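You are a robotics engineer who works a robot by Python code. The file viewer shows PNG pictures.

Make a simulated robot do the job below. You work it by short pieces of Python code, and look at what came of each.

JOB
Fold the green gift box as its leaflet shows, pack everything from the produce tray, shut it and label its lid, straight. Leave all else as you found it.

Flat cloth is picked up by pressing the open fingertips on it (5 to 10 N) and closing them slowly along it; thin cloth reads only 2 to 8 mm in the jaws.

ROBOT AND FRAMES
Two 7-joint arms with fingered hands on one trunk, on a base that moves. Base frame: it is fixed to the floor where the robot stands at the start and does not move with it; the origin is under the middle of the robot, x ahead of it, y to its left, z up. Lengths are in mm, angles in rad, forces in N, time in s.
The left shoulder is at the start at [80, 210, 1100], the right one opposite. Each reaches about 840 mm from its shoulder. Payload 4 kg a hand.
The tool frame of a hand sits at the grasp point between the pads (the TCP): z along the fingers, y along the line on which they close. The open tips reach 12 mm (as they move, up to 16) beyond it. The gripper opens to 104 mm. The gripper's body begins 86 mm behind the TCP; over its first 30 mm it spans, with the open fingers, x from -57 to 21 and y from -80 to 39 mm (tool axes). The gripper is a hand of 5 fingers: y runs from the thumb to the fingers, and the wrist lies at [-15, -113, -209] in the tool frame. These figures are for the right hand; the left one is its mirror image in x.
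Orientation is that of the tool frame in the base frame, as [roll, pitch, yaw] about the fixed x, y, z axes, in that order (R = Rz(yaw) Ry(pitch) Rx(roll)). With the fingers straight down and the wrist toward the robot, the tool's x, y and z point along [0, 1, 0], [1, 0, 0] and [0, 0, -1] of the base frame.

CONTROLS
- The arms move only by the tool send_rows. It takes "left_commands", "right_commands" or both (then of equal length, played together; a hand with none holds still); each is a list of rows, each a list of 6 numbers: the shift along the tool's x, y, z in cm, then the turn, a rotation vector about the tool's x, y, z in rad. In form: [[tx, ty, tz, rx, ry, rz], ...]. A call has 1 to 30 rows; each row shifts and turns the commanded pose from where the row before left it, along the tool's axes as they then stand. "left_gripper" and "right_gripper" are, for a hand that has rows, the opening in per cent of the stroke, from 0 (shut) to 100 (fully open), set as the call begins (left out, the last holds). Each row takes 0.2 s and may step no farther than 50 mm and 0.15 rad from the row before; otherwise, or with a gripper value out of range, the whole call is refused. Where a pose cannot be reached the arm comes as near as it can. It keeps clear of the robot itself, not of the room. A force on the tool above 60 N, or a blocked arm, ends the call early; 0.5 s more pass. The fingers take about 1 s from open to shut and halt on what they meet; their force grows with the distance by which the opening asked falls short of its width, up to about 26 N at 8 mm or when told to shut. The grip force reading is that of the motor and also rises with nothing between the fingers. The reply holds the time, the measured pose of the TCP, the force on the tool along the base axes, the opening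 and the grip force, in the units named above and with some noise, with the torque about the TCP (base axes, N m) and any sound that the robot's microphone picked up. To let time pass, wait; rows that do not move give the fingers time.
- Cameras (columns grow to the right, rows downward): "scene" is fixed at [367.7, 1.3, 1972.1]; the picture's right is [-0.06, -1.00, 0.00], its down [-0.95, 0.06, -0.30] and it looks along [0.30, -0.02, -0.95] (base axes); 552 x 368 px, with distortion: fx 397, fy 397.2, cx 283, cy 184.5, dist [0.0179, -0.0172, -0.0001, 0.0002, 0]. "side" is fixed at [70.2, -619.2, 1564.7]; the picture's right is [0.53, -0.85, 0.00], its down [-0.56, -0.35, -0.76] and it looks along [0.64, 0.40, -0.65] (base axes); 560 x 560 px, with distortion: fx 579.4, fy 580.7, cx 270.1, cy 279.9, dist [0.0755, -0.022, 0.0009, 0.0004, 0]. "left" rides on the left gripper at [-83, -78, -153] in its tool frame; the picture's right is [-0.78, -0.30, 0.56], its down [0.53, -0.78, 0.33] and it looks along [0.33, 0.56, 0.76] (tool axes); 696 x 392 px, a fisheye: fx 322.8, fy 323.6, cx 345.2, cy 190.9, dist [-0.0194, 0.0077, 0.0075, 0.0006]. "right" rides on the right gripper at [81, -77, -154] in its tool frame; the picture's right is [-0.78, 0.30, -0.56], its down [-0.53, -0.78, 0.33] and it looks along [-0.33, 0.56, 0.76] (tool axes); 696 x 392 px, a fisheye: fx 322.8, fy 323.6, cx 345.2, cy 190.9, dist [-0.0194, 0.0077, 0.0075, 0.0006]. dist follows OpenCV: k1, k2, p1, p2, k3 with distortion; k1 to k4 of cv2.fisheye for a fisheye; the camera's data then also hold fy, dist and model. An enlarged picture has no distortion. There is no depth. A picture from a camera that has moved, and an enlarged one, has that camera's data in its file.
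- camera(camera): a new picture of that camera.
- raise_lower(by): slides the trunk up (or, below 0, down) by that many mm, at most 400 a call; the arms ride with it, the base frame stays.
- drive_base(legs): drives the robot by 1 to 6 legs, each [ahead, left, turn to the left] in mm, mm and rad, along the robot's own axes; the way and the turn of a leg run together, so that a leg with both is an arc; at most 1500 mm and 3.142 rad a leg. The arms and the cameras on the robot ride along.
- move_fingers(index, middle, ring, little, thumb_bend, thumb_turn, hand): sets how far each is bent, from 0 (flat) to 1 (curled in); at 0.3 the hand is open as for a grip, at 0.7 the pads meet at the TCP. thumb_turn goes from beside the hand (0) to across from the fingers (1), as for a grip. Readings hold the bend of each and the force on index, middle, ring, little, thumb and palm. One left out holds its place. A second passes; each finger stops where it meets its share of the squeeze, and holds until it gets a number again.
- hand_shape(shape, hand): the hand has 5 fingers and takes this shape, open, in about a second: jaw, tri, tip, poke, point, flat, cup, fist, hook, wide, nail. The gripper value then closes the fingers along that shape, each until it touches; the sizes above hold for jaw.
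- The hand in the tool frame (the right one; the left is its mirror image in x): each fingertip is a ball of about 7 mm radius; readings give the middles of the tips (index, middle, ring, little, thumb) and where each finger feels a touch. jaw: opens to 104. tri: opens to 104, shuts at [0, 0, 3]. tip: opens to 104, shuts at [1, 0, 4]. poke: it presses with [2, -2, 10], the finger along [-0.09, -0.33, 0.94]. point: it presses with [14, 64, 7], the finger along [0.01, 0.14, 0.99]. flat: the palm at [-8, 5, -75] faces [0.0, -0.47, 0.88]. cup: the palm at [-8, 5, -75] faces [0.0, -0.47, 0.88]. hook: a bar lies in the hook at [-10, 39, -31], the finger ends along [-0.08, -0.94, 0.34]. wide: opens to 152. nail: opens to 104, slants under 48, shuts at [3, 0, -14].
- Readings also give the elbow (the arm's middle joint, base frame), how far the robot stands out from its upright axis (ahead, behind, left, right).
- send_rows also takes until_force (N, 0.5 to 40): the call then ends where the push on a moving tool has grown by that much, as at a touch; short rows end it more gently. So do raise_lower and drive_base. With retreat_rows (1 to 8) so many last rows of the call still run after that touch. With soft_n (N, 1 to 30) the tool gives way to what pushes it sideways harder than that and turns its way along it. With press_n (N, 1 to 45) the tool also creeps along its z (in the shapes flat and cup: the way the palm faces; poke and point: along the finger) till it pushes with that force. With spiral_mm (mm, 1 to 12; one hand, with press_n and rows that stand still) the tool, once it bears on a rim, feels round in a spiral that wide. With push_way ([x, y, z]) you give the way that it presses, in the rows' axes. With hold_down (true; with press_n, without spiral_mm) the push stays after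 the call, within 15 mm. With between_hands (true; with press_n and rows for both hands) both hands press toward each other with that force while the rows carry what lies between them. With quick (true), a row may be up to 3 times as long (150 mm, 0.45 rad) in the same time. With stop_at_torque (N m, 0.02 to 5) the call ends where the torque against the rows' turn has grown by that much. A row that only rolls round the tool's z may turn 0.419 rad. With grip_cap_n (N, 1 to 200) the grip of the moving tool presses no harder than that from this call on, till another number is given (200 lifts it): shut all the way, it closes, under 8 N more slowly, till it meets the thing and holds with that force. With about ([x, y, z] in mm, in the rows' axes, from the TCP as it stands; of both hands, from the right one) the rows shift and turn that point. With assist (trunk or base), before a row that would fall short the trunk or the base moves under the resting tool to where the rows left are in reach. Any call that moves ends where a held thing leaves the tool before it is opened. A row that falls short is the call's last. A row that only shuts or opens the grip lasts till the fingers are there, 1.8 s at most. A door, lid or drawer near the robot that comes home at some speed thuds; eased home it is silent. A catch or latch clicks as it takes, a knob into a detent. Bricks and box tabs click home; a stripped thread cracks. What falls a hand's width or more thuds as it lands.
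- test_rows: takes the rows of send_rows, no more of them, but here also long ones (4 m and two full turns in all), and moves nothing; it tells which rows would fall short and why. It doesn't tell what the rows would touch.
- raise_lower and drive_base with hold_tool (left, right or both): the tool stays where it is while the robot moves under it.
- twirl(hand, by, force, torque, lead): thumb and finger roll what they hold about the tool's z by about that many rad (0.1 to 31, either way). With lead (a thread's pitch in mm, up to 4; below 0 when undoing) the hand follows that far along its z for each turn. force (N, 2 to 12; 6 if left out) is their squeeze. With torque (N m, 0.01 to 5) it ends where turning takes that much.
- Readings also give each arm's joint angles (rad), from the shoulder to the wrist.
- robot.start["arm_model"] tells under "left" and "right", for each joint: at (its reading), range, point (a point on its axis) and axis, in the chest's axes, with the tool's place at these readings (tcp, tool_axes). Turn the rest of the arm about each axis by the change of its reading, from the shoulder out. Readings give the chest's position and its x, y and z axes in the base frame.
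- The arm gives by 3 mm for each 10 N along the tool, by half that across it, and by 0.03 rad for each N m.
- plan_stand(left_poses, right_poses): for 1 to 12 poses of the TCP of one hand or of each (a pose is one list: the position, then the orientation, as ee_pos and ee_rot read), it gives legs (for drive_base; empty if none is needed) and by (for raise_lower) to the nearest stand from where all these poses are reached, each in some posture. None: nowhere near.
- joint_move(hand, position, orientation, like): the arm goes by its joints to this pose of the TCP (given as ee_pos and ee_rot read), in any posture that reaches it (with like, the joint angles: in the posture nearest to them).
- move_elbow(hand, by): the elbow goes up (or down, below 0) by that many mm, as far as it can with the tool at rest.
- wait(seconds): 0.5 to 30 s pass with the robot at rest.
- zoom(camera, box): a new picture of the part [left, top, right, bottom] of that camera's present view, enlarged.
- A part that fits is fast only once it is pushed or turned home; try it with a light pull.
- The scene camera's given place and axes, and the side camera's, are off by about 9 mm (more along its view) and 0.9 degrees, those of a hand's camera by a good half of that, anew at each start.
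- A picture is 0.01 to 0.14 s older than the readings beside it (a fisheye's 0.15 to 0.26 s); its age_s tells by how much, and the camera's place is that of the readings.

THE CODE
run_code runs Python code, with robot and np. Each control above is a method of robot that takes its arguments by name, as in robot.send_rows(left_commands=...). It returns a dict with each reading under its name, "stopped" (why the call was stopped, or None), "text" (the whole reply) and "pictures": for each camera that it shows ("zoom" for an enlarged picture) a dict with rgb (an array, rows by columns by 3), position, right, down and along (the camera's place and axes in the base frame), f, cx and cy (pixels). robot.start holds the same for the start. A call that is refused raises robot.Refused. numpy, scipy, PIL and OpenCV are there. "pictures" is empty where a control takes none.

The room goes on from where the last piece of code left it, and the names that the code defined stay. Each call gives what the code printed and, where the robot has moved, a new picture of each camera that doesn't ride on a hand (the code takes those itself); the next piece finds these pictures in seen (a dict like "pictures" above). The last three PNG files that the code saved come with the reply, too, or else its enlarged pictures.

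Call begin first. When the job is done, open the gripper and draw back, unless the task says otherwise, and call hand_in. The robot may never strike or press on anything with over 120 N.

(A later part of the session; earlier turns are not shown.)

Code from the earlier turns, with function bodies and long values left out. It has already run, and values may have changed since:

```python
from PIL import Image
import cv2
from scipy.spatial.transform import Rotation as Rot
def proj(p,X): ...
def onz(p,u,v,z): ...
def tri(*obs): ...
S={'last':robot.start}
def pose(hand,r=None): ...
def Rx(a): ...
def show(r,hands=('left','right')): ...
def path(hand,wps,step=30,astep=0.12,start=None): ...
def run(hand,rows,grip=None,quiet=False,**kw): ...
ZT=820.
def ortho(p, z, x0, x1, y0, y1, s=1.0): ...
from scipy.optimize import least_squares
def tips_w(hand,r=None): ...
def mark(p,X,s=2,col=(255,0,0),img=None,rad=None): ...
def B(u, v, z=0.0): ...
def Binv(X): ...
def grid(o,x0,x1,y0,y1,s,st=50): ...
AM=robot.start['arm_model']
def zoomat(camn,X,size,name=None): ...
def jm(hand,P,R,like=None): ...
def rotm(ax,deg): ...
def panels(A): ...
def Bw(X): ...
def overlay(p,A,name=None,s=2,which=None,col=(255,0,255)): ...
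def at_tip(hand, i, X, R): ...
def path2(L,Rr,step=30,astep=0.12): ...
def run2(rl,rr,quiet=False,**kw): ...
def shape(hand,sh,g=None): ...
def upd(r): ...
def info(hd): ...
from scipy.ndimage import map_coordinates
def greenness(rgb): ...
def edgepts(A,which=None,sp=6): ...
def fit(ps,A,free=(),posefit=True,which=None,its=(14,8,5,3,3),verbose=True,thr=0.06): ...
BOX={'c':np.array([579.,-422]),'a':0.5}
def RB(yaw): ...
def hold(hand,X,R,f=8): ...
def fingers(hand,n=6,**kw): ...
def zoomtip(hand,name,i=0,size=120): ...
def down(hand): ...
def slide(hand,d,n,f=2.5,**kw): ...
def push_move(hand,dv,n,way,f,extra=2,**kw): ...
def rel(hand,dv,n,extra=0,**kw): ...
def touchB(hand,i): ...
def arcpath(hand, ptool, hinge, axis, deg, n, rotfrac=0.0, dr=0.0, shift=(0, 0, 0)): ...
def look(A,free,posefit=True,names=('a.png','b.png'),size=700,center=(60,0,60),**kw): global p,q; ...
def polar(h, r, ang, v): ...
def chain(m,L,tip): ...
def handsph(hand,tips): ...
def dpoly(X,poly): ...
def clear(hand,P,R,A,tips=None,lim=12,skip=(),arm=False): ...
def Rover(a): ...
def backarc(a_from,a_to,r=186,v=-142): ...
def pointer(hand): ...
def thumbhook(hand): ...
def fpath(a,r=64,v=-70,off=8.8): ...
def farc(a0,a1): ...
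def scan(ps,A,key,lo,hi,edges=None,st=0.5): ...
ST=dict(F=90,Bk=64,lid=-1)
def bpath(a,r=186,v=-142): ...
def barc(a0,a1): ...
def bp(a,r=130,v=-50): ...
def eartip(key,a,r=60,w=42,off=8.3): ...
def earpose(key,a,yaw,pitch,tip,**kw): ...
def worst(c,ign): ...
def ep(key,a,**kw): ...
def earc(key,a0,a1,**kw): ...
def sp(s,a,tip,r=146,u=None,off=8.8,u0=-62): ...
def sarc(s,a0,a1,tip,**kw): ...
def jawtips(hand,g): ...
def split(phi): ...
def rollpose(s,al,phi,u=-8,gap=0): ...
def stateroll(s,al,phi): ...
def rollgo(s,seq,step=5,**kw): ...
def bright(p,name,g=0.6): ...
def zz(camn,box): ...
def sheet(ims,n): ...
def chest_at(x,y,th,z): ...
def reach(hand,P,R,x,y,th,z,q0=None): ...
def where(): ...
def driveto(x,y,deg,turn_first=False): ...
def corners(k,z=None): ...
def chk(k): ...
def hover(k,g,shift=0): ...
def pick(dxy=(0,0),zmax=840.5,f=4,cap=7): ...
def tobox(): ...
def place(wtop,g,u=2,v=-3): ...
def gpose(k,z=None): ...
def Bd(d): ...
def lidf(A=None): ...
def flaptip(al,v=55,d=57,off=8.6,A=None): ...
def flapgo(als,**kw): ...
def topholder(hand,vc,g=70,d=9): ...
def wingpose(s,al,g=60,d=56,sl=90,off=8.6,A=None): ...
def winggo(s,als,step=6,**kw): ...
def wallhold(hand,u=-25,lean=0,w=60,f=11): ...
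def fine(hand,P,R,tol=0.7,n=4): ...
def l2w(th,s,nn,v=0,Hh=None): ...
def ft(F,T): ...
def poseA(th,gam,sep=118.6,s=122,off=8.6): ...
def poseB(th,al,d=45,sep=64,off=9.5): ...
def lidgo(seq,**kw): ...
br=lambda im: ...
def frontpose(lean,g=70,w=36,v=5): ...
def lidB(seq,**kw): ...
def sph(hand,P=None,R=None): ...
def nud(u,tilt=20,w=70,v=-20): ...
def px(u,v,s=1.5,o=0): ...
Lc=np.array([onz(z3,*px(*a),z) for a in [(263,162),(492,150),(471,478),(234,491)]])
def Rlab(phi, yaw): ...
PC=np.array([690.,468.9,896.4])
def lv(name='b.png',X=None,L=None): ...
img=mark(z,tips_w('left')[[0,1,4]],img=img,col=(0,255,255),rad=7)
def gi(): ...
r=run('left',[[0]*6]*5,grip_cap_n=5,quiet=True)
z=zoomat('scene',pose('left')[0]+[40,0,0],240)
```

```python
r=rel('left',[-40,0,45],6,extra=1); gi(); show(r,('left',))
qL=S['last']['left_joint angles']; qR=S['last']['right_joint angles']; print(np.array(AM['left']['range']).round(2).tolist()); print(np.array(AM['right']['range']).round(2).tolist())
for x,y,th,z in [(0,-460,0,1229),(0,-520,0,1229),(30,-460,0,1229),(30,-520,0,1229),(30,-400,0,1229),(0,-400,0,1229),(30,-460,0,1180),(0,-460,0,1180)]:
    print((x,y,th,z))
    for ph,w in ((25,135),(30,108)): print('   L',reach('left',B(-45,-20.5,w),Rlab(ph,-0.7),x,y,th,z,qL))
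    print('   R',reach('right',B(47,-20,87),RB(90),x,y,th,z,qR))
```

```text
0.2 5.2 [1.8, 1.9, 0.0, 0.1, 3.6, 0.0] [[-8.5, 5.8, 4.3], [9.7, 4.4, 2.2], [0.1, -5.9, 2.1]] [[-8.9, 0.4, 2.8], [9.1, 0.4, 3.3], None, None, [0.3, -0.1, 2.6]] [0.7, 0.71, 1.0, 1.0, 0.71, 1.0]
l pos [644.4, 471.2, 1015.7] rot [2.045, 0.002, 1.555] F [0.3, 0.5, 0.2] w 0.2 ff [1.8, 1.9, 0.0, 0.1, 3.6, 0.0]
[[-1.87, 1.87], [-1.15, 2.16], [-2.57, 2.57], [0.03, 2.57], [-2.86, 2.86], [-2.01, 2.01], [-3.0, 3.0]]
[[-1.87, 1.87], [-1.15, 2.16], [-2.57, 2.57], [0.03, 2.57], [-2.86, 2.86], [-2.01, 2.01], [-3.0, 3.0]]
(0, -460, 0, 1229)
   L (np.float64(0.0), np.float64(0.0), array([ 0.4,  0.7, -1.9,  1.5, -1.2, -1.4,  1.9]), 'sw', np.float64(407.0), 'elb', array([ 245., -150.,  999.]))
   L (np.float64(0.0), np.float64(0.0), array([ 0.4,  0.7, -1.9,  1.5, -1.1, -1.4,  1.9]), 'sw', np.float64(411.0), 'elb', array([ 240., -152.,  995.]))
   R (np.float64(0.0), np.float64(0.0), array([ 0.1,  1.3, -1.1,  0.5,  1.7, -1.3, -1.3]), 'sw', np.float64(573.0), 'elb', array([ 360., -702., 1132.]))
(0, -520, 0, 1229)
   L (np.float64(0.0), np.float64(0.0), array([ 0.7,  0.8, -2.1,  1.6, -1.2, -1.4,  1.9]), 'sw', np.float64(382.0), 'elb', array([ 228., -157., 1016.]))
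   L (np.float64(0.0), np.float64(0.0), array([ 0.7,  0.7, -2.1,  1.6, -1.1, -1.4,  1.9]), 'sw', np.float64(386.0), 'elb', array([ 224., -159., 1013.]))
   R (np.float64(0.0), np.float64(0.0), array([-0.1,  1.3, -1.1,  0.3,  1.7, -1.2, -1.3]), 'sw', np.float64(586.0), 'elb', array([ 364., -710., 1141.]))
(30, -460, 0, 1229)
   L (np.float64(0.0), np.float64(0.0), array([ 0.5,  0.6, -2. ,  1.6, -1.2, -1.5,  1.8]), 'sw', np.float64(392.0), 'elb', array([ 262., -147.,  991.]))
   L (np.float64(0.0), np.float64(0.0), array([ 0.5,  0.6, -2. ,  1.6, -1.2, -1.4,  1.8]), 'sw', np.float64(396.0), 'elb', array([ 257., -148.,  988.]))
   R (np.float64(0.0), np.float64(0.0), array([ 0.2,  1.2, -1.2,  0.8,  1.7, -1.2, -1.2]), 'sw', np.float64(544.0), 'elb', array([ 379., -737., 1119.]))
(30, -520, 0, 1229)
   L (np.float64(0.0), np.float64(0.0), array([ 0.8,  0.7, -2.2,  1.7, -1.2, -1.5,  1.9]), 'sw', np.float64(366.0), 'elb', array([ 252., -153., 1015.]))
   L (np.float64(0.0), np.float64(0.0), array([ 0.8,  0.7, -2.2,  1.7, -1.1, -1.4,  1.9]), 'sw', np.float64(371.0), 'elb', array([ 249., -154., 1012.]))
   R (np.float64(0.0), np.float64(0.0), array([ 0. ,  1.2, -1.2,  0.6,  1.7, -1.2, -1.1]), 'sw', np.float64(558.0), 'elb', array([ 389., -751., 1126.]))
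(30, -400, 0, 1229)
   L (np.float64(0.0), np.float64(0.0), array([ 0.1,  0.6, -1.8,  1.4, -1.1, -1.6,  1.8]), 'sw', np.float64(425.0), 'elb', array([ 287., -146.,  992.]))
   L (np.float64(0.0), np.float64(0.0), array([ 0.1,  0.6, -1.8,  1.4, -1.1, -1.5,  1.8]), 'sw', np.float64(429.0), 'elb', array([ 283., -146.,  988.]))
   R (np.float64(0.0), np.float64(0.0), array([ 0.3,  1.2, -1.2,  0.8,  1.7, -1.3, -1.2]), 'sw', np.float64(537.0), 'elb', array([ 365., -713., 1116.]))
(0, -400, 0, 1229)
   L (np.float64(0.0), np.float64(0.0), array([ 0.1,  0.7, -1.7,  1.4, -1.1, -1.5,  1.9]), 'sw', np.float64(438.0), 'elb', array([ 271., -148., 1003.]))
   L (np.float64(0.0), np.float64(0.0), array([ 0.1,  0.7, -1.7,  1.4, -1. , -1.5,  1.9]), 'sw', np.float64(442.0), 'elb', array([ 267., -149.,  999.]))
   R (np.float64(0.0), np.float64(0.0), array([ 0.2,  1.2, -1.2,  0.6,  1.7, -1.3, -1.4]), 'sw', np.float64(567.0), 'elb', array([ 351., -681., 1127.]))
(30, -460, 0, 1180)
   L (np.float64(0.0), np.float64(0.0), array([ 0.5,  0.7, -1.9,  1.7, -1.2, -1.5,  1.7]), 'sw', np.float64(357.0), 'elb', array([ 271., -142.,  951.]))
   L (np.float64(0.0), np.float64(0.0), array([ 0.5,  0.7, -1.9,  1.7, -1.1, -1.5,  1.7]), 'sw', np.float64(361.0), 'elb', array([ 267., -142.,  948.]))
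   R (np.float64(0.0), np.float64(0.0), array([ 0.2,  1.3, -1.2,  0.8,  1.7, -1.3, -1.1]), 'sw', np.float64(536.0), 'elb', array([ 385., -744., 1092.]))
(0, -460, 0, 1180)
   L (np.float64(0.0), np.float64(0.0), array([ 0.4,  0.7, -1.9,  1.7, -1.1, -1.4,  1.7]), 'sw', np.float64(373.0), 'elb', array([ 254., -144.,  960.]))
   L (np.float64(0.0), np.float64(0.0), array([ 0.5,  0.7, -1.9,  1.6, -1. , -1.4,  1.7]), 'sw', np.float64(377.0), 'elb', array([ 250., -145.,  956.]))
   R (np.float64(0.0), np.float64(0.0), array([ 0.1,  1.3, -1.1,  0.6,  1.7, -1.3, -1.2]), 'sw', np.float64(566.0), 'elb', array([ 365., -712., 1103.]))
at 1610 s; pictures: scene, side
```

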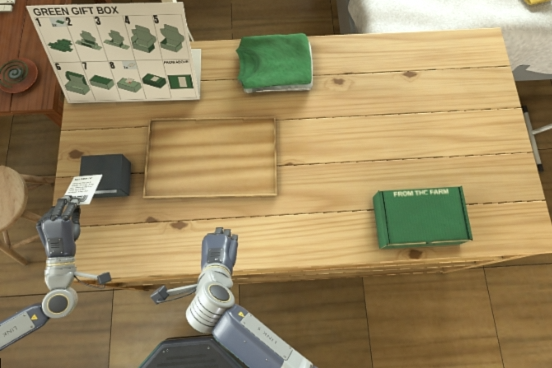

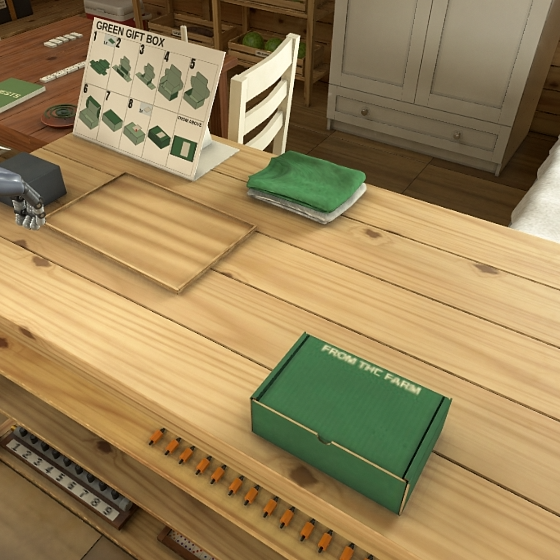

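```python
driveto(15,-60,0); gi()
driveto(18,-455,0); gi(); show(S['last']); print(S['last']['left_elbow'],S['last']['right_elbow'],S['last']['chest position'])
Pl,Rl=pose('left')
z1=zoomat('scene',Pl+[40,0,-25],200); z2=zoomat('side',Pl+[40,0,-25],200)
Image.fromarray(cv2.resize(z1['rgb'],None,fx=2,fy=2,interpolation=cv2.INTER_CUBIC)).save('a.png'); Image.fromarray(cv2.resize(z2['rgb'],None,fx=2,fy=2,interpolation=cv2.INTER_CUBIC)).save('b.png')
```

```text
base (16.0, -54.1, 0.007) None out [648.0, 270.0, 454.0, 565.0]
0.2 5.4 [1.8, 1.9, 0.1, 0.0, 3.6, 0.1] [[-8.5, 5.8, 4.3], [9.7, 4.4, 2.2], [0.1, -5.9, 2.1]] [[-8.7, 0.3, 2.8], [8.6, -0.6, 3.2], None, None, [0.8, 0.3, 3.5]] [0.7, 0.71, 1.0, 1.0, 0.71, 1.0]
base (20.7, -460.2, 0.005) None out [648.0, 270.0, 455.0, 565.0]
0.2 5.3 [1.9, 1.8, 0.1, 0.0, 3.6, 0.0] [[-8.5, 5.8, 4.3], [9.7, 4.4, 2.2], [0.1, -5.9, 2.1]] [[-9.5, -0.3, 3.0], [9.0, -0.3, 4.0], None, None, [0.8, 0.5, 3.2]] [0.7, 0.71, 1.0, 1.0, 0.71, 1.0]
l pos [651.5, -355.9, 1015.1] rot [2.045, -0.001, 1.552] F [-0.5, 0.1, -0.7] w 0.2 ff [1.9, 1.8, 0.1, 0.0, 3.6, 0.0]
r pos [491.1, -706.4, 1027.6] rot [3.135, -0.002, 1.574] F [0.5, 0.0, 0.0] w 50.7 ff [0.0, 0.1, 0.0, 0.0, 0.0, 0.0]
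[274.7, -72.5, 1060.6] [192.0, -957.7, 1241.5] [24.3, -464.9, 1227.7]
at 1617 s; pictures: scene, side, a.png, b.png
```

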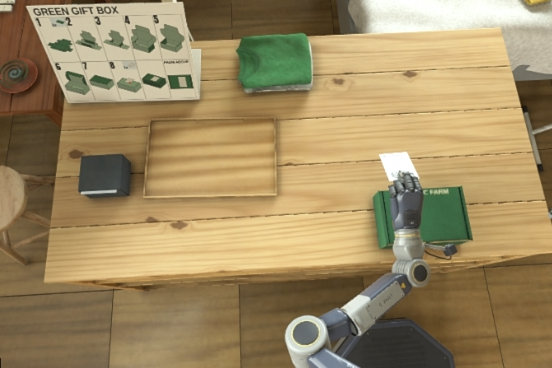

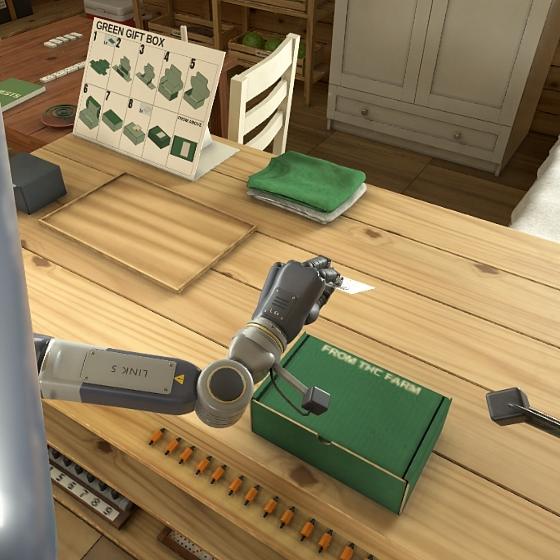

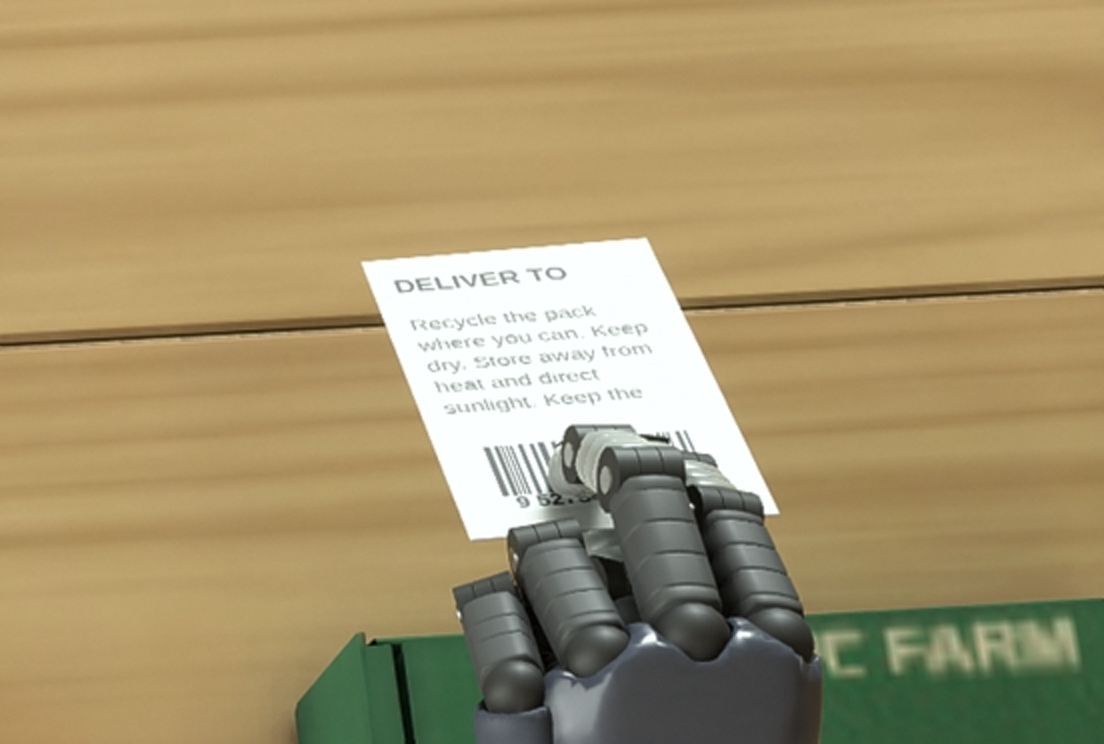

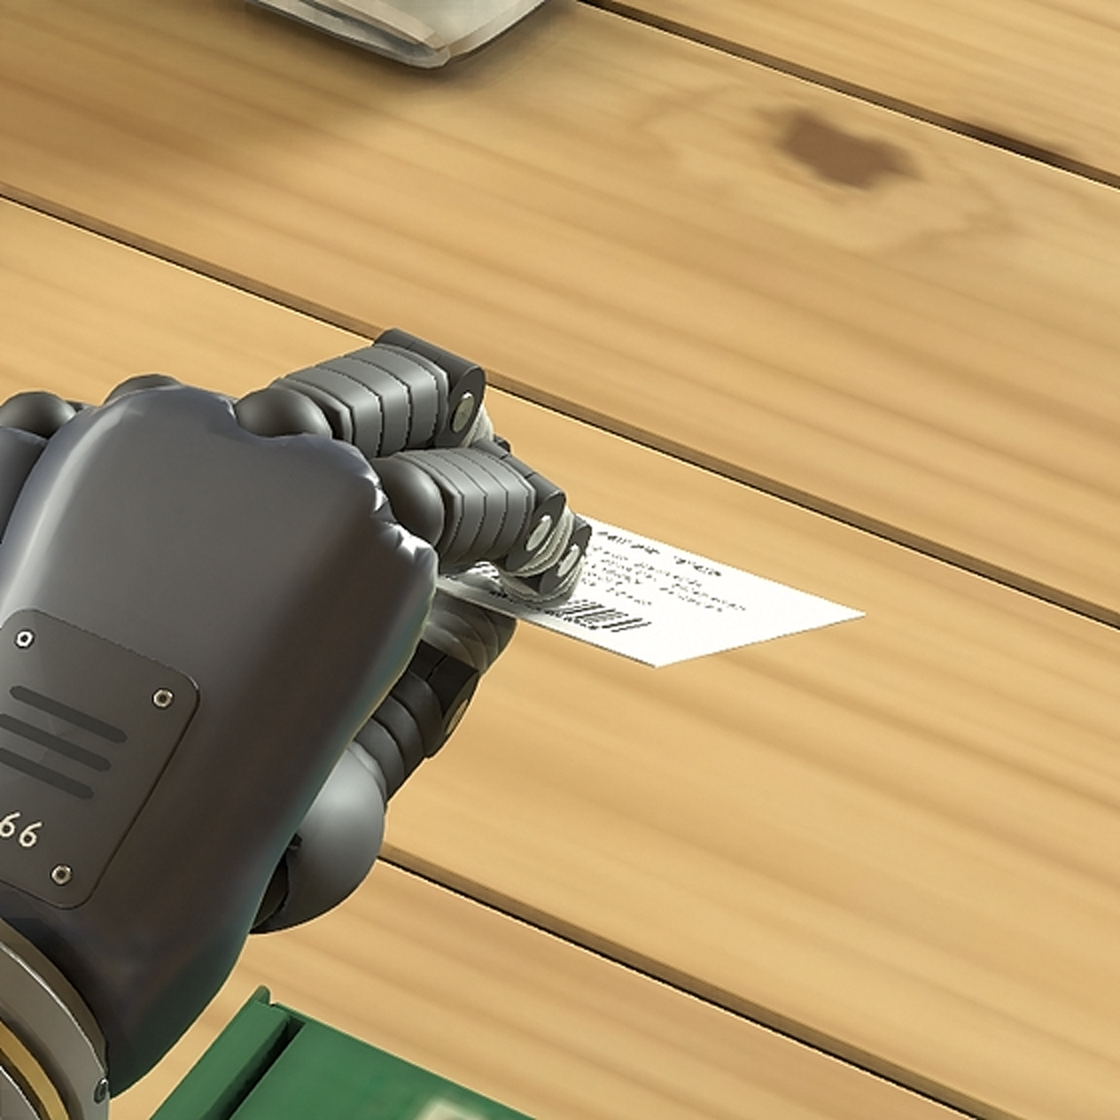

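```python
RL=Rlab(27,-0.7)
wps=[(B(-20,-20.5,190),RL),(B(-36,-20.5,165),RL)]
rows=path('left',wps,step=12,astep=0.08); t=robot.test_rows(left_commands=rows)['text']; print(t[:100]); assert t.startswith('every')
run('left',rows); gi(); print(S['last']['left_elbow'])
shape('right','tip',45); upd(robot.wait(seconds=2)); print(S['last']['right_fingertips'])
# right hand: look from the right side
for tilt in (30,40):
    RR=Rx(tilt)@RB(90); PR=B(45,-170,150)
    cam=PR+RR@np.array([81,-77,-154]); d=RR.T@(B(0,-20,120)-cam); print(tilt,Binv(cam).round(),(d/np.linalg.norm(d)).round(2))
    rows=path('right',[(PR,RR)],step=20,astep=0.1); print(robot.test_rows(right_commands=rows)['text'][:200])
```

```text
every row is in reach
left fingertips at the last pose, as now bent (base frame): [[542.0, -469.0, 9
l pos [535.8, -459.1, 986.0] rot [2.044, 0.0, 1.559] F [0.0, -0.2, 0.9] w 0.2 ff [1.6, 2.0, 0.1, 0.0, 3.6, 0.0]
0.2 5.3 [1.6, 2.0, 0.1, 0.0, 3.6, 0.0] [[-8.5, 5.8, 4.3], [9.7, 4.4, 2.2], [0.1, -5.9, 2.1]] [[-8.8, 0.3, 2.8], [9.1, -0.6, 2.4], None, None, [0.9, -0.1, 3.4]] [0.7, 0.71, 1.0, 1.0, 0.71, 1.0]
[267.9, -145.3, 1004.0]
[[-0.4, 30.7, 3.4], [-9.2, -3.8, -47.4], [-24.6, -6.8, -55.3], [-37.1, -8.0, -62.1], [-0.3, -30.7, 2.9]]
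30 [ -35. -314.  245.] [-0.1  0.6  0.8]
every row is in reach
right fingertips at the last pose, as now bent (base frame): [[615.0, -583.0, 983.0], [624.0, -639.0, 1010.0], [640.0, -645.0, 1015.0], [652.0, -650.0, 1020.0], [615.0, -637.0, 9
40 [ -35. -328.  219.] [-0.1  0.5  0.8]
every row is in reach
right fingertips at the last pose, as now bent (base frame): [[616.0, -585.0, 988.0], [624.0, -645.0, 1004.0], [640.0, -652.0, 1009.0], [652.0, -658.0, 1013.0], [615.0, -633.0, 9
at 1626 s; pictures: scene, side
```

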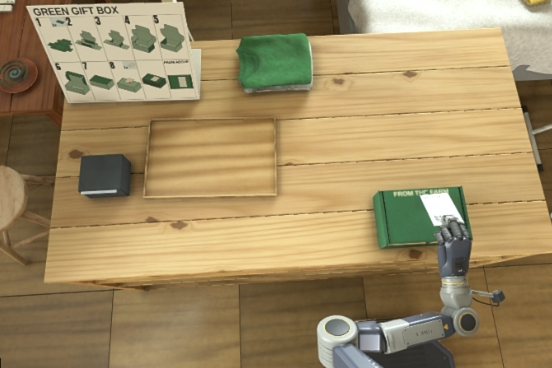

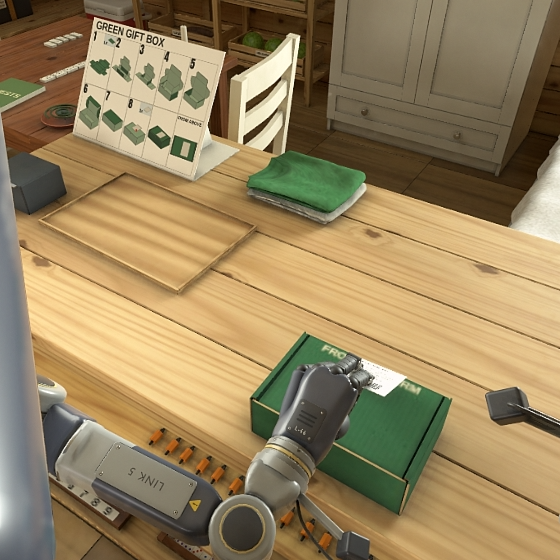

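```python
RR=Rx(42)@RB(90); PR=B(70,-160,135)
rows=path('right',[(PR+[0,-30,40],RR),(PR,RR)],step=20,astep=0.1); t=robot.test_rows(right_commands=rows)['text']; print(t[:100]); print(clear('right',PR,RR,ST,lim=30)); assert t.startswith('every')
run('right',rows); print(S['last']['right_elbow']); upd(robot.wait(seconds=0.6))
def up(z,name,s=2): Image.fromarray(cv2.resize(z['rgb'],None,fx=s,fy=s,interpolation=cv2.INTER_CUBIC)).save(name)
zr=zoomat('right',B(-15,-20,125),230); zs=zoomat('scene',B(0,-10,95),290); zd=zoomat('side',B(0,-20,105),260)
up(zr,'a.png',1.6); up(zs,'b.png'); up(zd,'c.png')
```

```text
every row is in reach
right fingertips at the last pose, as now bent (base frame): [[641.0, -576.0, 
{}
r pos [639.5, -601.9, 956.0] rot [2.405, -0.007, 3.129] F [0.5, -0.1, 0.5] w 45.1 ff [0.0, 0.1, 0.0, 0.1, 0.0, 0.1]
[364.1, -772.3, 1116.0]
at 1631 s; pictures: scene, side, a.png, b.png, c.png
```

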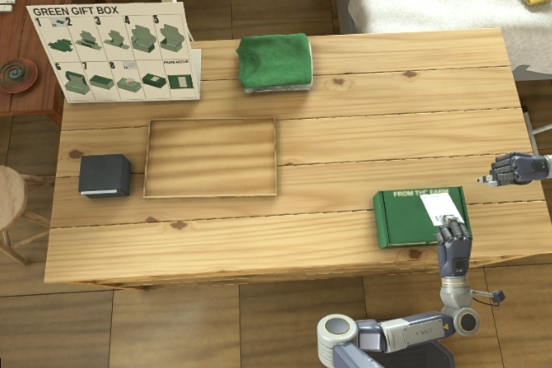

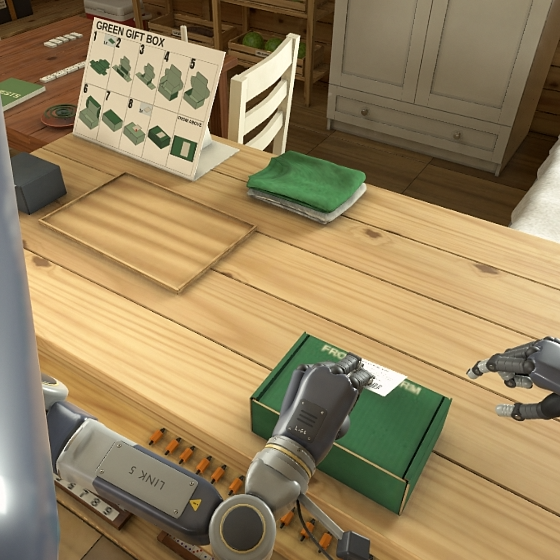

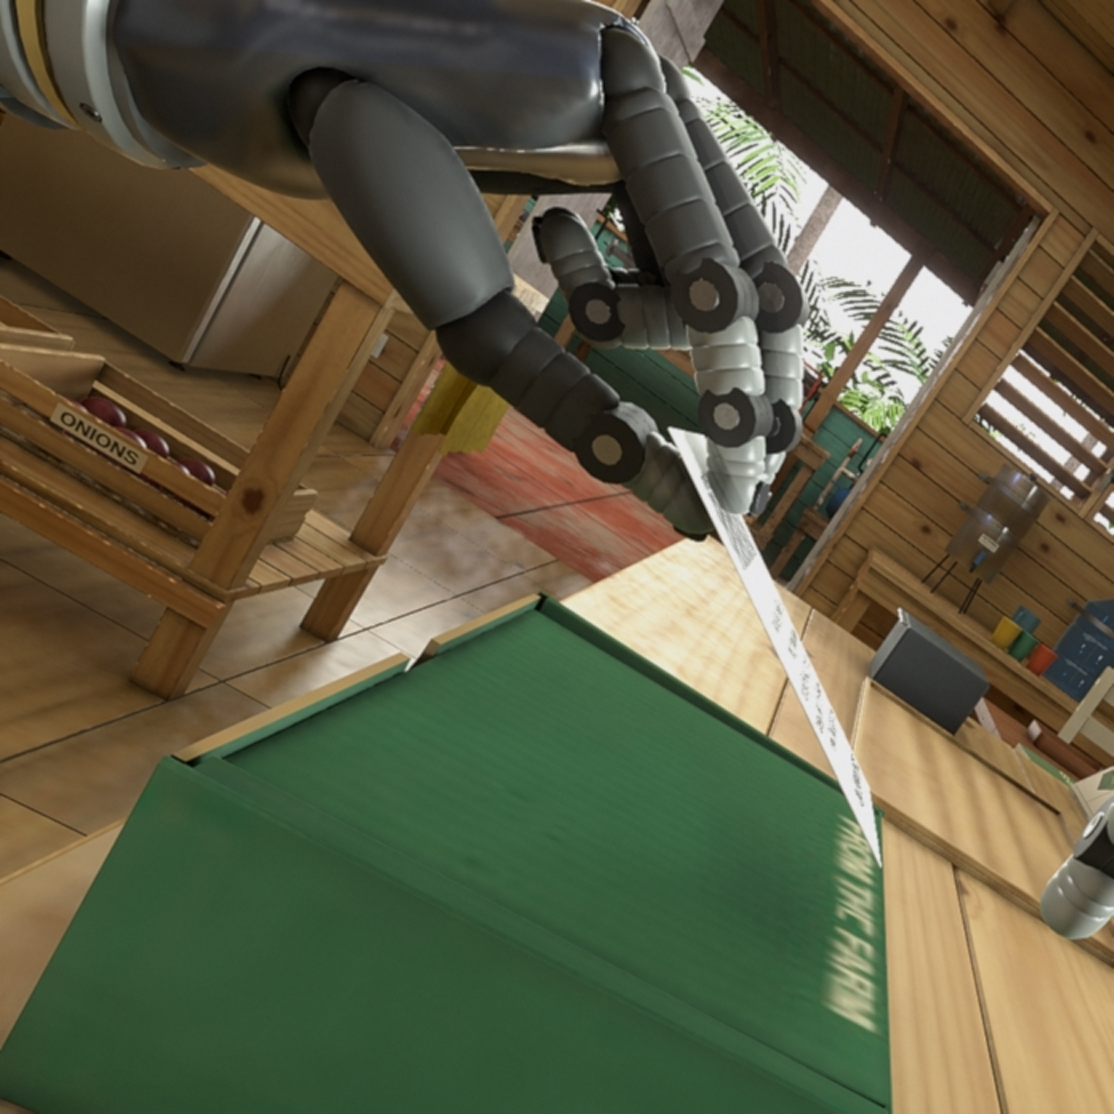

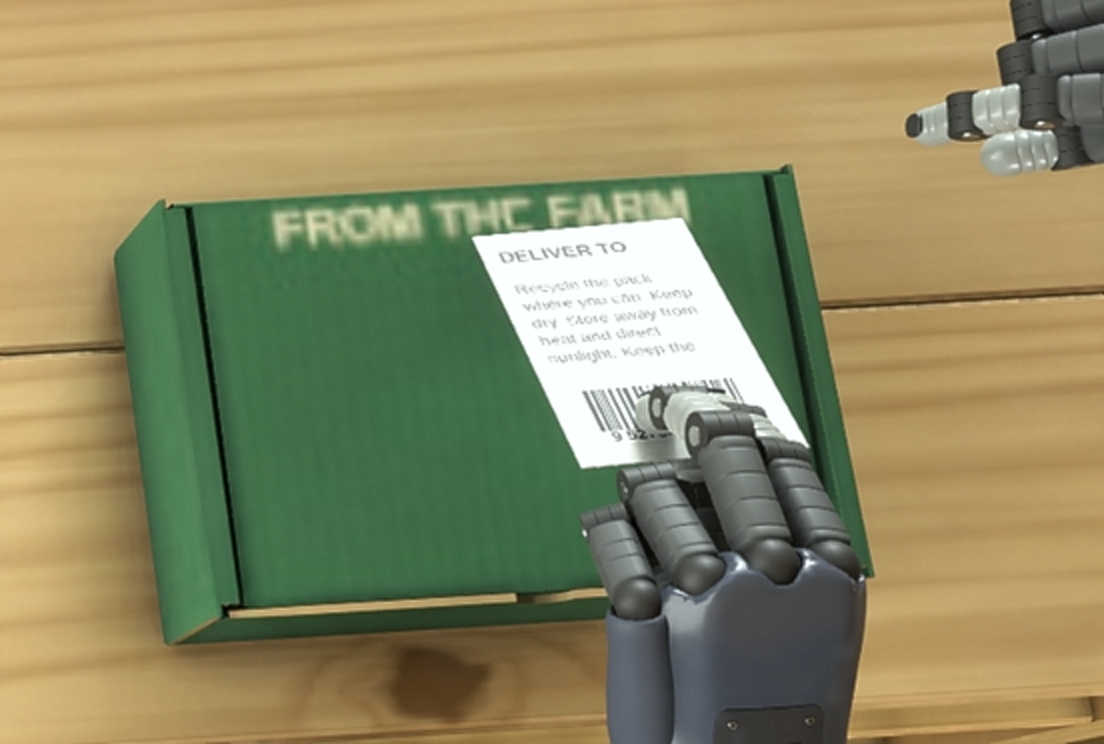

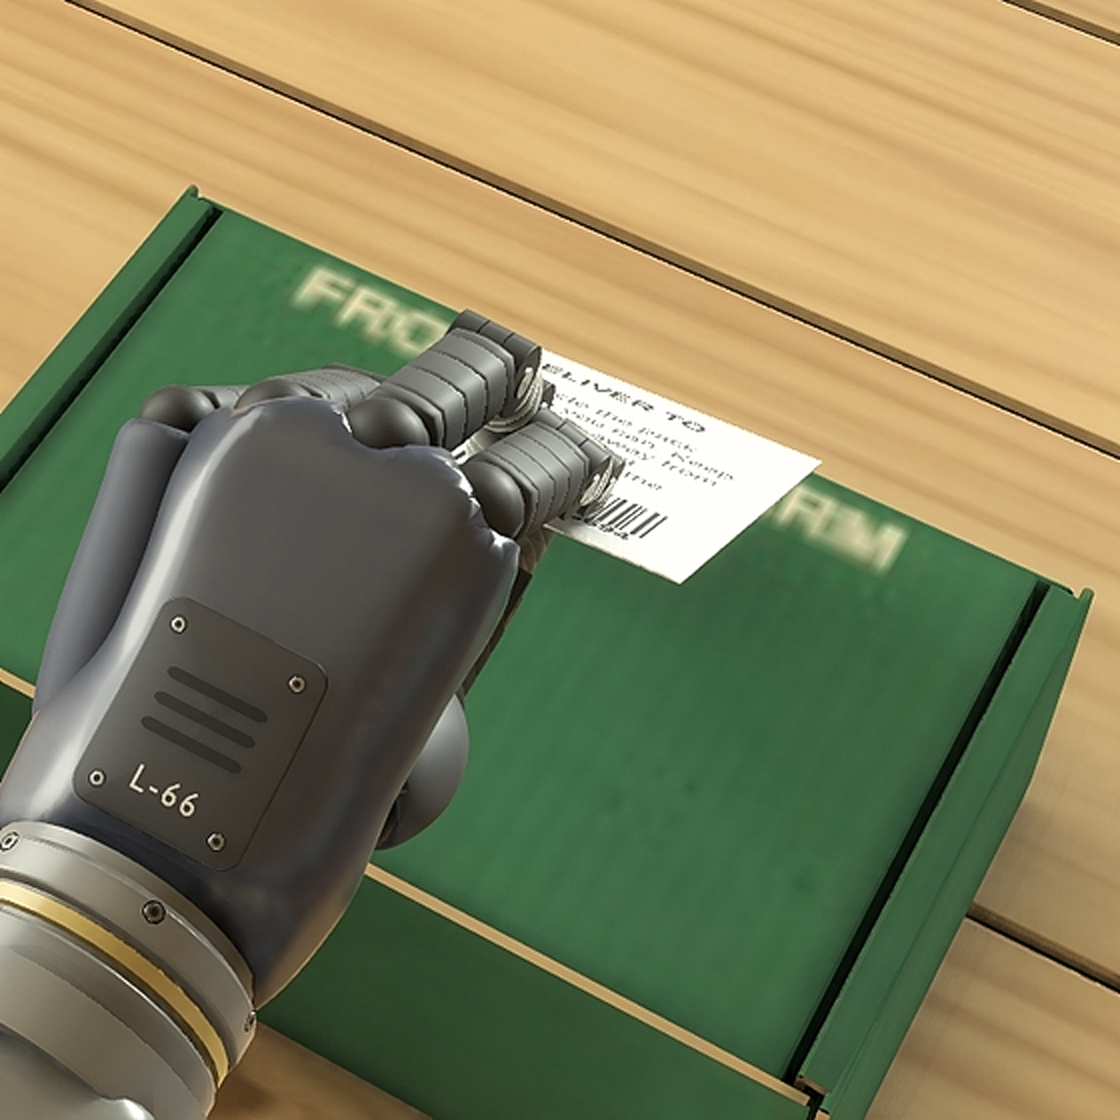

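```python
LW,LL_=75.8,113.5
LC0=np.array([[LL_/2,LW/2,0],[LL_/2,-LW/2,0],[-LL_/2,-LW/2,0],[-LL_/2,LW/2,0]])  # FL FR NR NL
def labX(x): return x[:3]+LC0@Rot.from_euler('xyz',x[3:],degrees=True).as_matrix().T
def edgepts(p,a,b,inside,ch=2,sr=5,n=24,thr=40,bright=170,t0=0.06,t1=0.94):
    img=cv2.GaussianBlur(p['rgb'][...,ch].astype(np.float32),(0,0),0.7); out=[]
    ua,ub,uc=proj(p,[a,b,inside]); d=(ub-ua)/np.linalg.norm(ub-ua); nn=np.array([-d[1],d[0]]); 
    if (uc-ua)@nn>0: nn=-nn     # outward
    ts=np.arange(-sr-3,sr+3.01,0.25)
    for t in np.linspace(t0,t1,n):
        u=proj(p,a*(1-t)+b*t)[0]; pts=u+ts[:,None]*nn
        if pts.min()<1 or pts[:,0].max()>img.shape[1]-2 or pts[:,1].max()>img.shape[0]-2: continue
        v=map_coordinates(img,[pts[:,1],pts[:,0]],order=1); g=v[:-8]-v[8:]; tc=ts[4:-4]
        if bright is None: g=np.abs(g)
        k=int(np.argmax(g[8:-8]))+8
        if g[k]<thr: continue
        if bright is not None and v[max(k-4,0)]<bright: continue
        w=np.clip(g[k-5:k+6]-g[k]*0.5,0,None); out.append(u+nn*(w@tc[k-5:k+6])/w.sum())
    return np.array(out).reshape(-1,2)
def linedist(p,a,b,U):
    ua,ub=proj(p,[a,b]); d=(ub-ua)/np.linalg.norm(ub-ua); return (U-ua)@np.array([-d[1],d[0]])
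def labfit(ps,x,srs=(6,3,2),verbose=True):
    for sr in srs:
        X=labX(x); obs=[(p,i,edgepts(p,X[i],X[(i+1)%4],X.mean(0),sr=sr)) for p in ps for i in range(4)]
        obs=[o for o in obs if len(o[2])>=4]
        def f(x):
            X=labX(x); return np.concatenate([linedist(p,X[i],X[(i+1)%4],U) for p,i,U in obs])
        x=least_squares(f,x,loss='cauchy',f_scale=0.6).x
    if verbose: print('n',[(o[1],len(o[2])) for o in obs],'med',np.median(np.abs(f(x))).round(2))
    return x
def labdraw(p,x,name,s=2,extra=None):
    img=cv2.resize(p['rgb'],None,fx=s,fy=s,interpolation=cv2.INTER_CUBIC)
    for X,col in [(labX(x),(255,0,0))]+([(extra,(0,255,255))] if extra is not None else []):
        uv=(proj(p,X)+.5)*s-.5; cv2.polylines(img,[(uv*16).astype(np.int32)],True,col,1,cv2.LINE_AA,4)
    Image.fromarray(img).save(name)
obs=[(zs,0,px(472,237,2)),(zs,1,px(682,218,2)),(zs,3,px(582,468,2)),(zd,1,px(821,462,2)),(zd,2,px(681,583,2)),(zr,1,px(881,866,1.6)),(zr,2,px(670,428,1.6))]
x0=np.r_[B(5,-20,140),0,28,0]
s=least_squares(lambda x:np.concatenate([proj(p,labX(x)[i])[0]-uv for p,i,uv in obs]),x0); print(s.x.round(1),s.fun.round(1))
xl=labfit([zs,zd],s.x); print(xl.round(2)); print(Binv(labX(xl)).round(1))
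labdraw(zs,xl,'a.png'); labdraw(zd,xl,'b.png'); labdraw(zr,xl,'c.png',1.6)
```

```text
[ 574.4 -460.7  961.    -3.8   32.1   -0.5] [-0.2  0.3 -1.  -1.5 -0.8 -0.5  1.5 -0.6  1.2 -1.5 -2.3 -1.9 -1.4  0.9]
n [(0, 24), (1, 24), (2, 8), (3, 24), (0, 23), (1, 24), (2, 8)] med 0.18
[ 573.7 -460.6  962.3   -2.8   31.8   -0.6]
[[ 50.1  17.4 110.9]
 [ 52.2 -58.3 114. ]
 [-44.3 -58.5 173.8]
 [-46.4  17.3 170.7]]
at 1631 s; pictures: a.png, b.png, c.png
```

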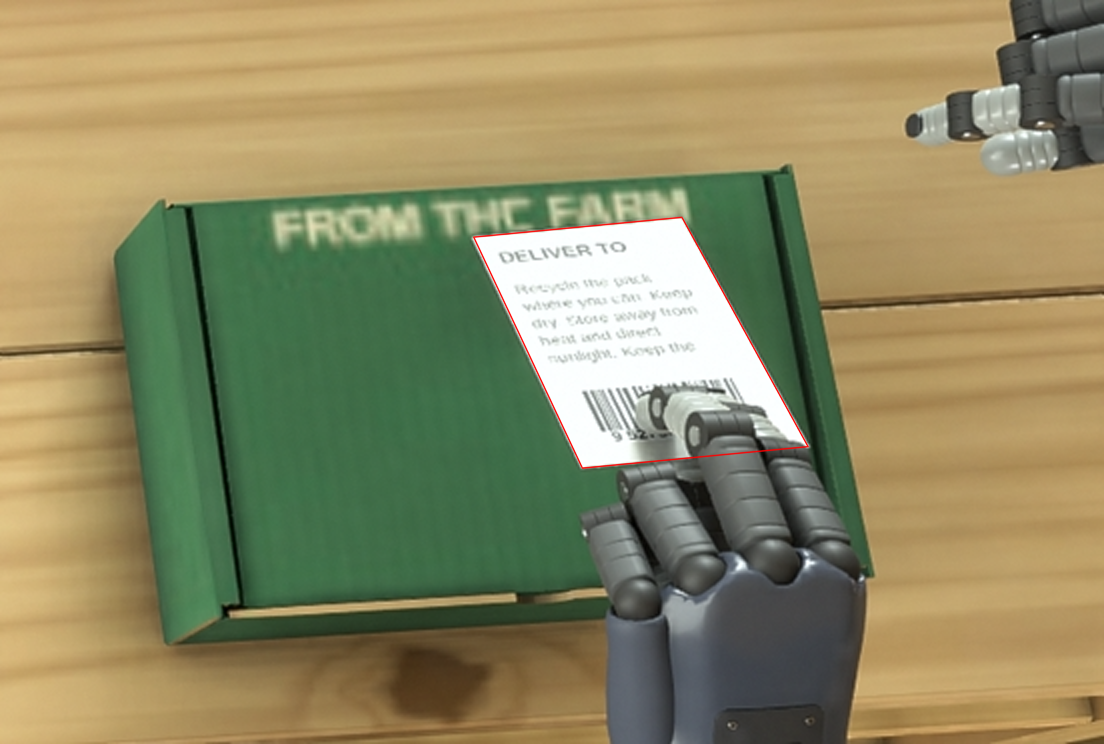

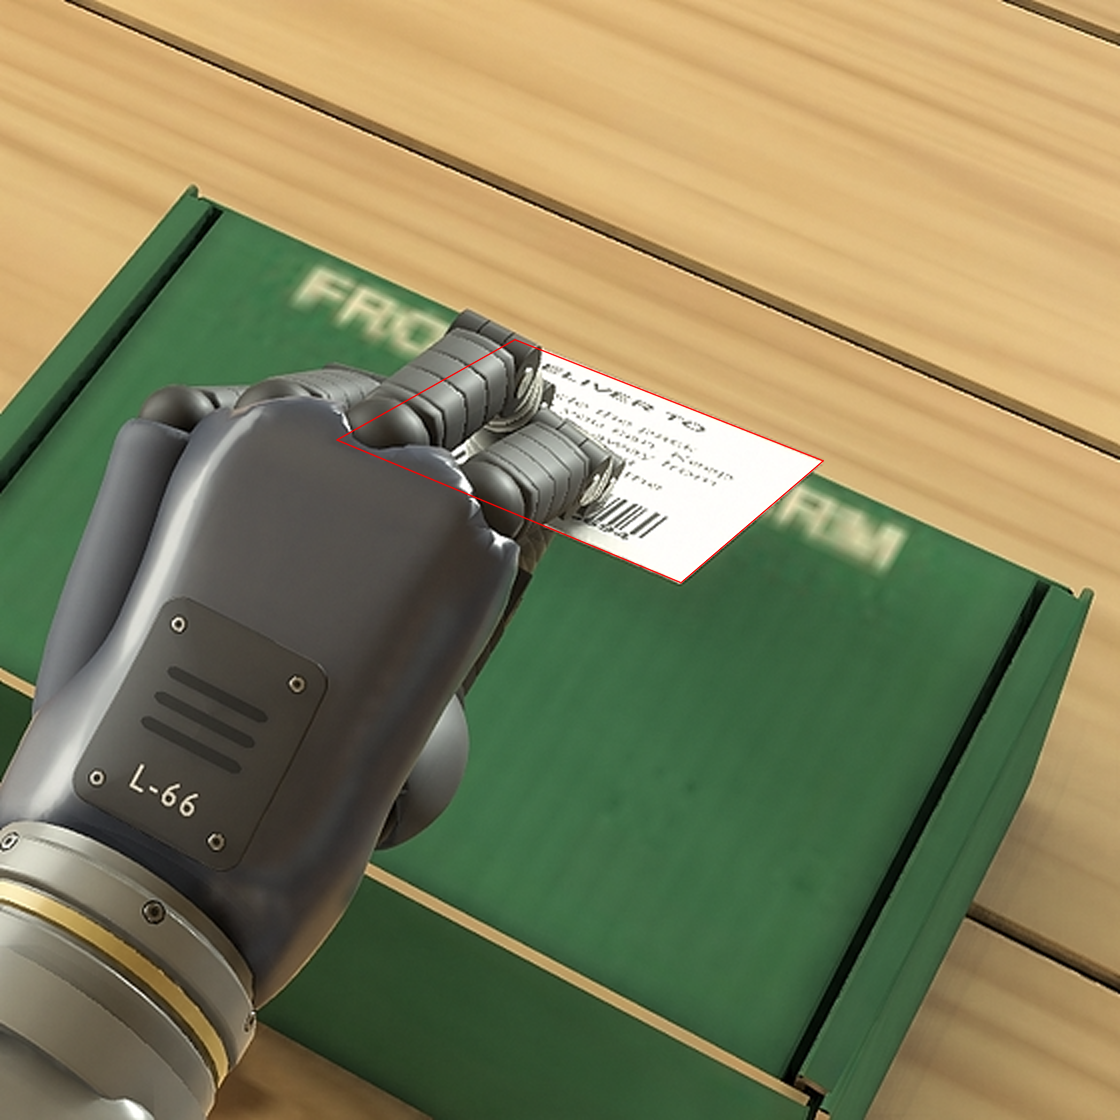

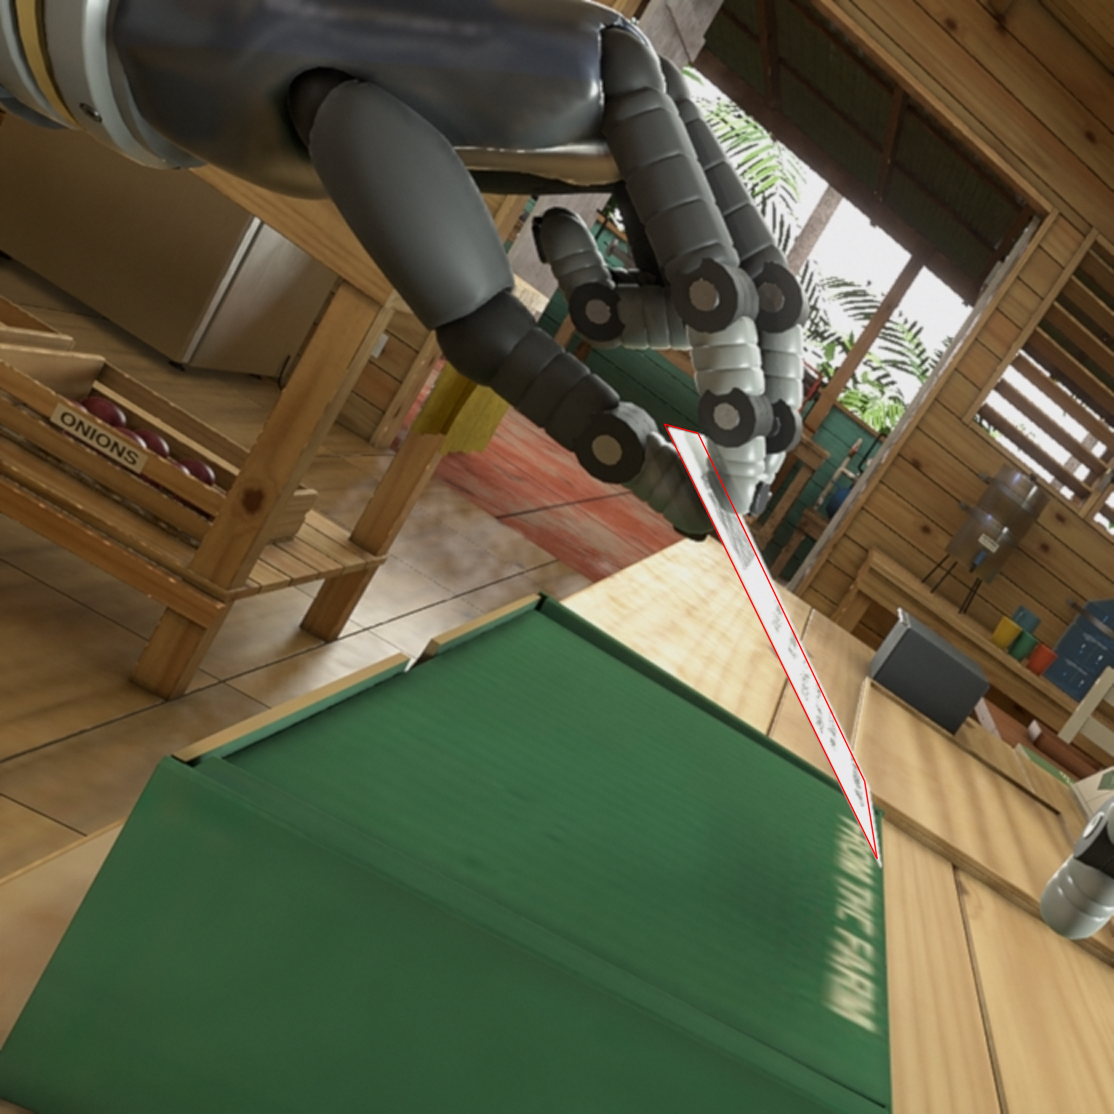

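```python
for k,a,b in [('lidBL',(189,207),(223,209)),('lidBR',(763,173),(1037,582)),('wallBR',(791,165),(1092,591)),('wallBL',(163,200),(194,185))]:
    X,e=tri((zs,*px(*a,2)),(zd,*px(*b,2))); print(k,Binv(X).round(1),e)
def edgeline(p,a,b,w,**kw):
    U=edgepts(p,B(*a,w),B(*b,w),B(0,0,w),bright=None,**kw); X=Binv(np.array([onz(p,*u,ZT+w) for u in U]))
    ax=0 if abs(a[0]-b[0])<1 else 1
    c=np.polyfit(X[:,1-ax],X[:,ax],1)
    for i in range(3):
        res=X[:,ax]-np.polyval(c,X[:,1-ax]); k=np.abs(res)<max(0.25,2*np.median(np.abs(res))); c=np.polyfit(X[k,1-ax],X[k,ax],1)
    return 'pos %.1f yaw %.2f n %d'%(c[1],np.degrees(np.arctan(c[0]))*(1 if ax==1 else -1),k.sum())
for nm,pp in (('scene',zs),('side',zd)):
    print(nm,'back',edgeline(pp,(78,-100),(78,100),81,ch=0,sr=6,n=60))
    print(nm,'lidR',edgeline(pp,(-65,-106.5),(72,-106.5),80,ch=1,sr=3,n=60,thr=20))
    print(nm,'lidL',edgeline(pp,(-65,106.5),(72,106.5),80,ch=1,sr=3,n=60,thr=20))
print('scene outerR',edgeline(zs,(-75,-119),(75,-119),81,ch=0,sr=5,n=60))
print('side outerL',edgeline(zd,(-75,119),(75,119),81,ch=0,sr=5,n=60))
o=ortho(zs,ZT+80,470,670,-580,-300,4); Image.fromarray(grid(o,470,670,-580,-300,4,20)).save('a.png'); print(BOX)
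```

```text
lidBL [ 76.2 109.7  79.7] [0.6, 0.6]
lidBR [  75.6 -107.5   79.7] [0.5, 0.5]
wallBR [  78.3 -118.7   80.7] [0.2, 0.2]
wallBL [ 78.9 119.6  80.8] [0.3, 0.3]
scene back pos 76.7 yaw -0.08 n 60
scene lidR pos -106.1 yaw -0.90 n 46
scene lidL pos 109.4 yaw -0.12 n 36
side back pos 76.5 yaw -0.13 n 29
side lidR pos -107.2 yaw 0.13 n 60
side lidL pos 108.0 yaw 0.53 n 46
scene outerR pos -118.6 yaw 0.04 n 59
side outerL pos 120.3 yaw -0.05 n 34
{'c': array([ 571., -440.]), 'a': np.float64(-0.657568500760447)}
at 1631 s; pictures: a.png
```

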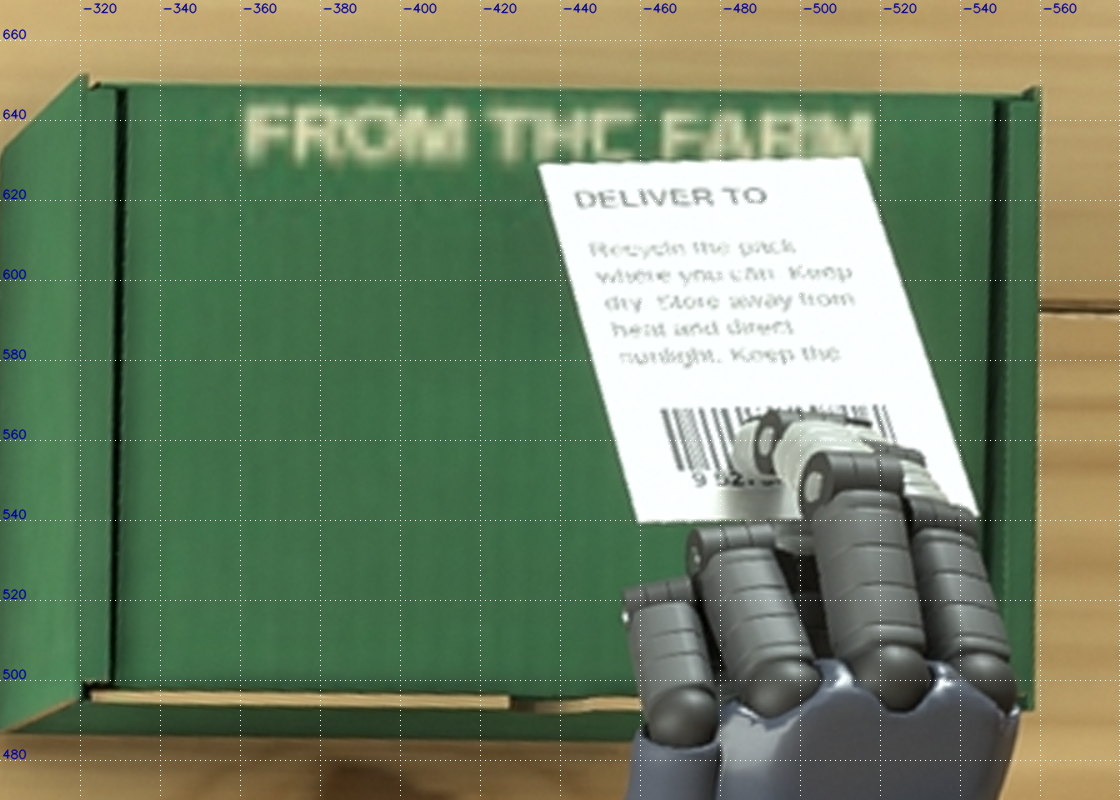

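```python
YAW=-0.70; UF=57.3; VC=-19.8; WF=79.6
def labtarget(pitch,h):
    R=Rot.from_euler('xyz',[0,pitch,YAW],degrees=True).as_matrix(); c=B(UF,VC,WF+h)-R@np.array([LL_/2,0,0]); return np.r_[c,0,pitch,YAW]
def labmove(x0,x1,n=None,**kw):
    Ra,Rb_=[Rot.from_euler('xyz',x[3:],degrees=True).as_matrix() for x in (x0,x1)]; dR=Rb_@Ra.T
    P,R=pose('left'); P1=x1[:3]+dR@(P-x0[:3]); R1=dR@R
    rows=path('left',[(P1,R1)],step=4,astep=0.02)+[[0]*6]*2
    return run('left',rows,quiet=True,**kw)
def labsee(x,cams=('scene','side'),right=True):
    global zs,zd,zr
    upd(robot.wait(seconds=0.5))
    zs=zoomat('scene',B(0,-20,90),230); zd=zoomat('side',B(10,-20,95),190)
    x=labfit([{'scene':zs,'side':zd}[c] for c in cams],x,srs=(9,5,3,2)); X=Binv(labX(x))
    print('label rpy',x[3:].round(2),'far',X[:2].round(1).tolist(),'near',X[2:].round(1).tolist())
    labdraw(zs,x,'a.png',extra=labX(labtarget(-1.2,0))); labdraw(zd,x,'b.png',extra=labX(labtarget(-1.2,0)))
    if right: zr=zoomat('right',B(-15,-20,100),210); up(zr,'c.png',1.6)
    return x
xt=labtarget(29,8); r=labmove(xl,xt); gi(); show(r,('left',))
xl=labsee(xt)
```

```text
0.2 4.7 [1.6, 1.7, 0.1, 0.1, 3.2, 0.1] [[-8.5, 5.8, 4.3], [9.2, 5.4, 4.0], [-0.8, -7.0, 3.1]] [[-8.8, 0.0, 2.7], [8.8, -1.0, 2.8], None, None, [1.3, -0.9, 3.9]] [0.7, 0.71, 1.0, 1.0, 0.7, 1.0]
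l pos [539.8, -459.5, 955.2] rot [1.993, -0.04, 1.536] F [0.1, 0.3, 0.1] w 0.2 ff [1.6, 1.7, 0.1, 0.1, 3.2, 0.1]
n [(0, 24), (1, 24), (2, 7), (3, 24), (0, 24), (1, 24), (2, 7), (3, 5)] med 0.16
label rpy [-0.6 28.9 -1.9] far [[56.8, 15.3, 85.6], [55.5, -60.5, 86.3]] near [[-43.9, -58.3, 141.1], [-42.6, 17.4, 140.4]]
at 1633 s; pictures: scene, side, a.png, b.png, c.png
```

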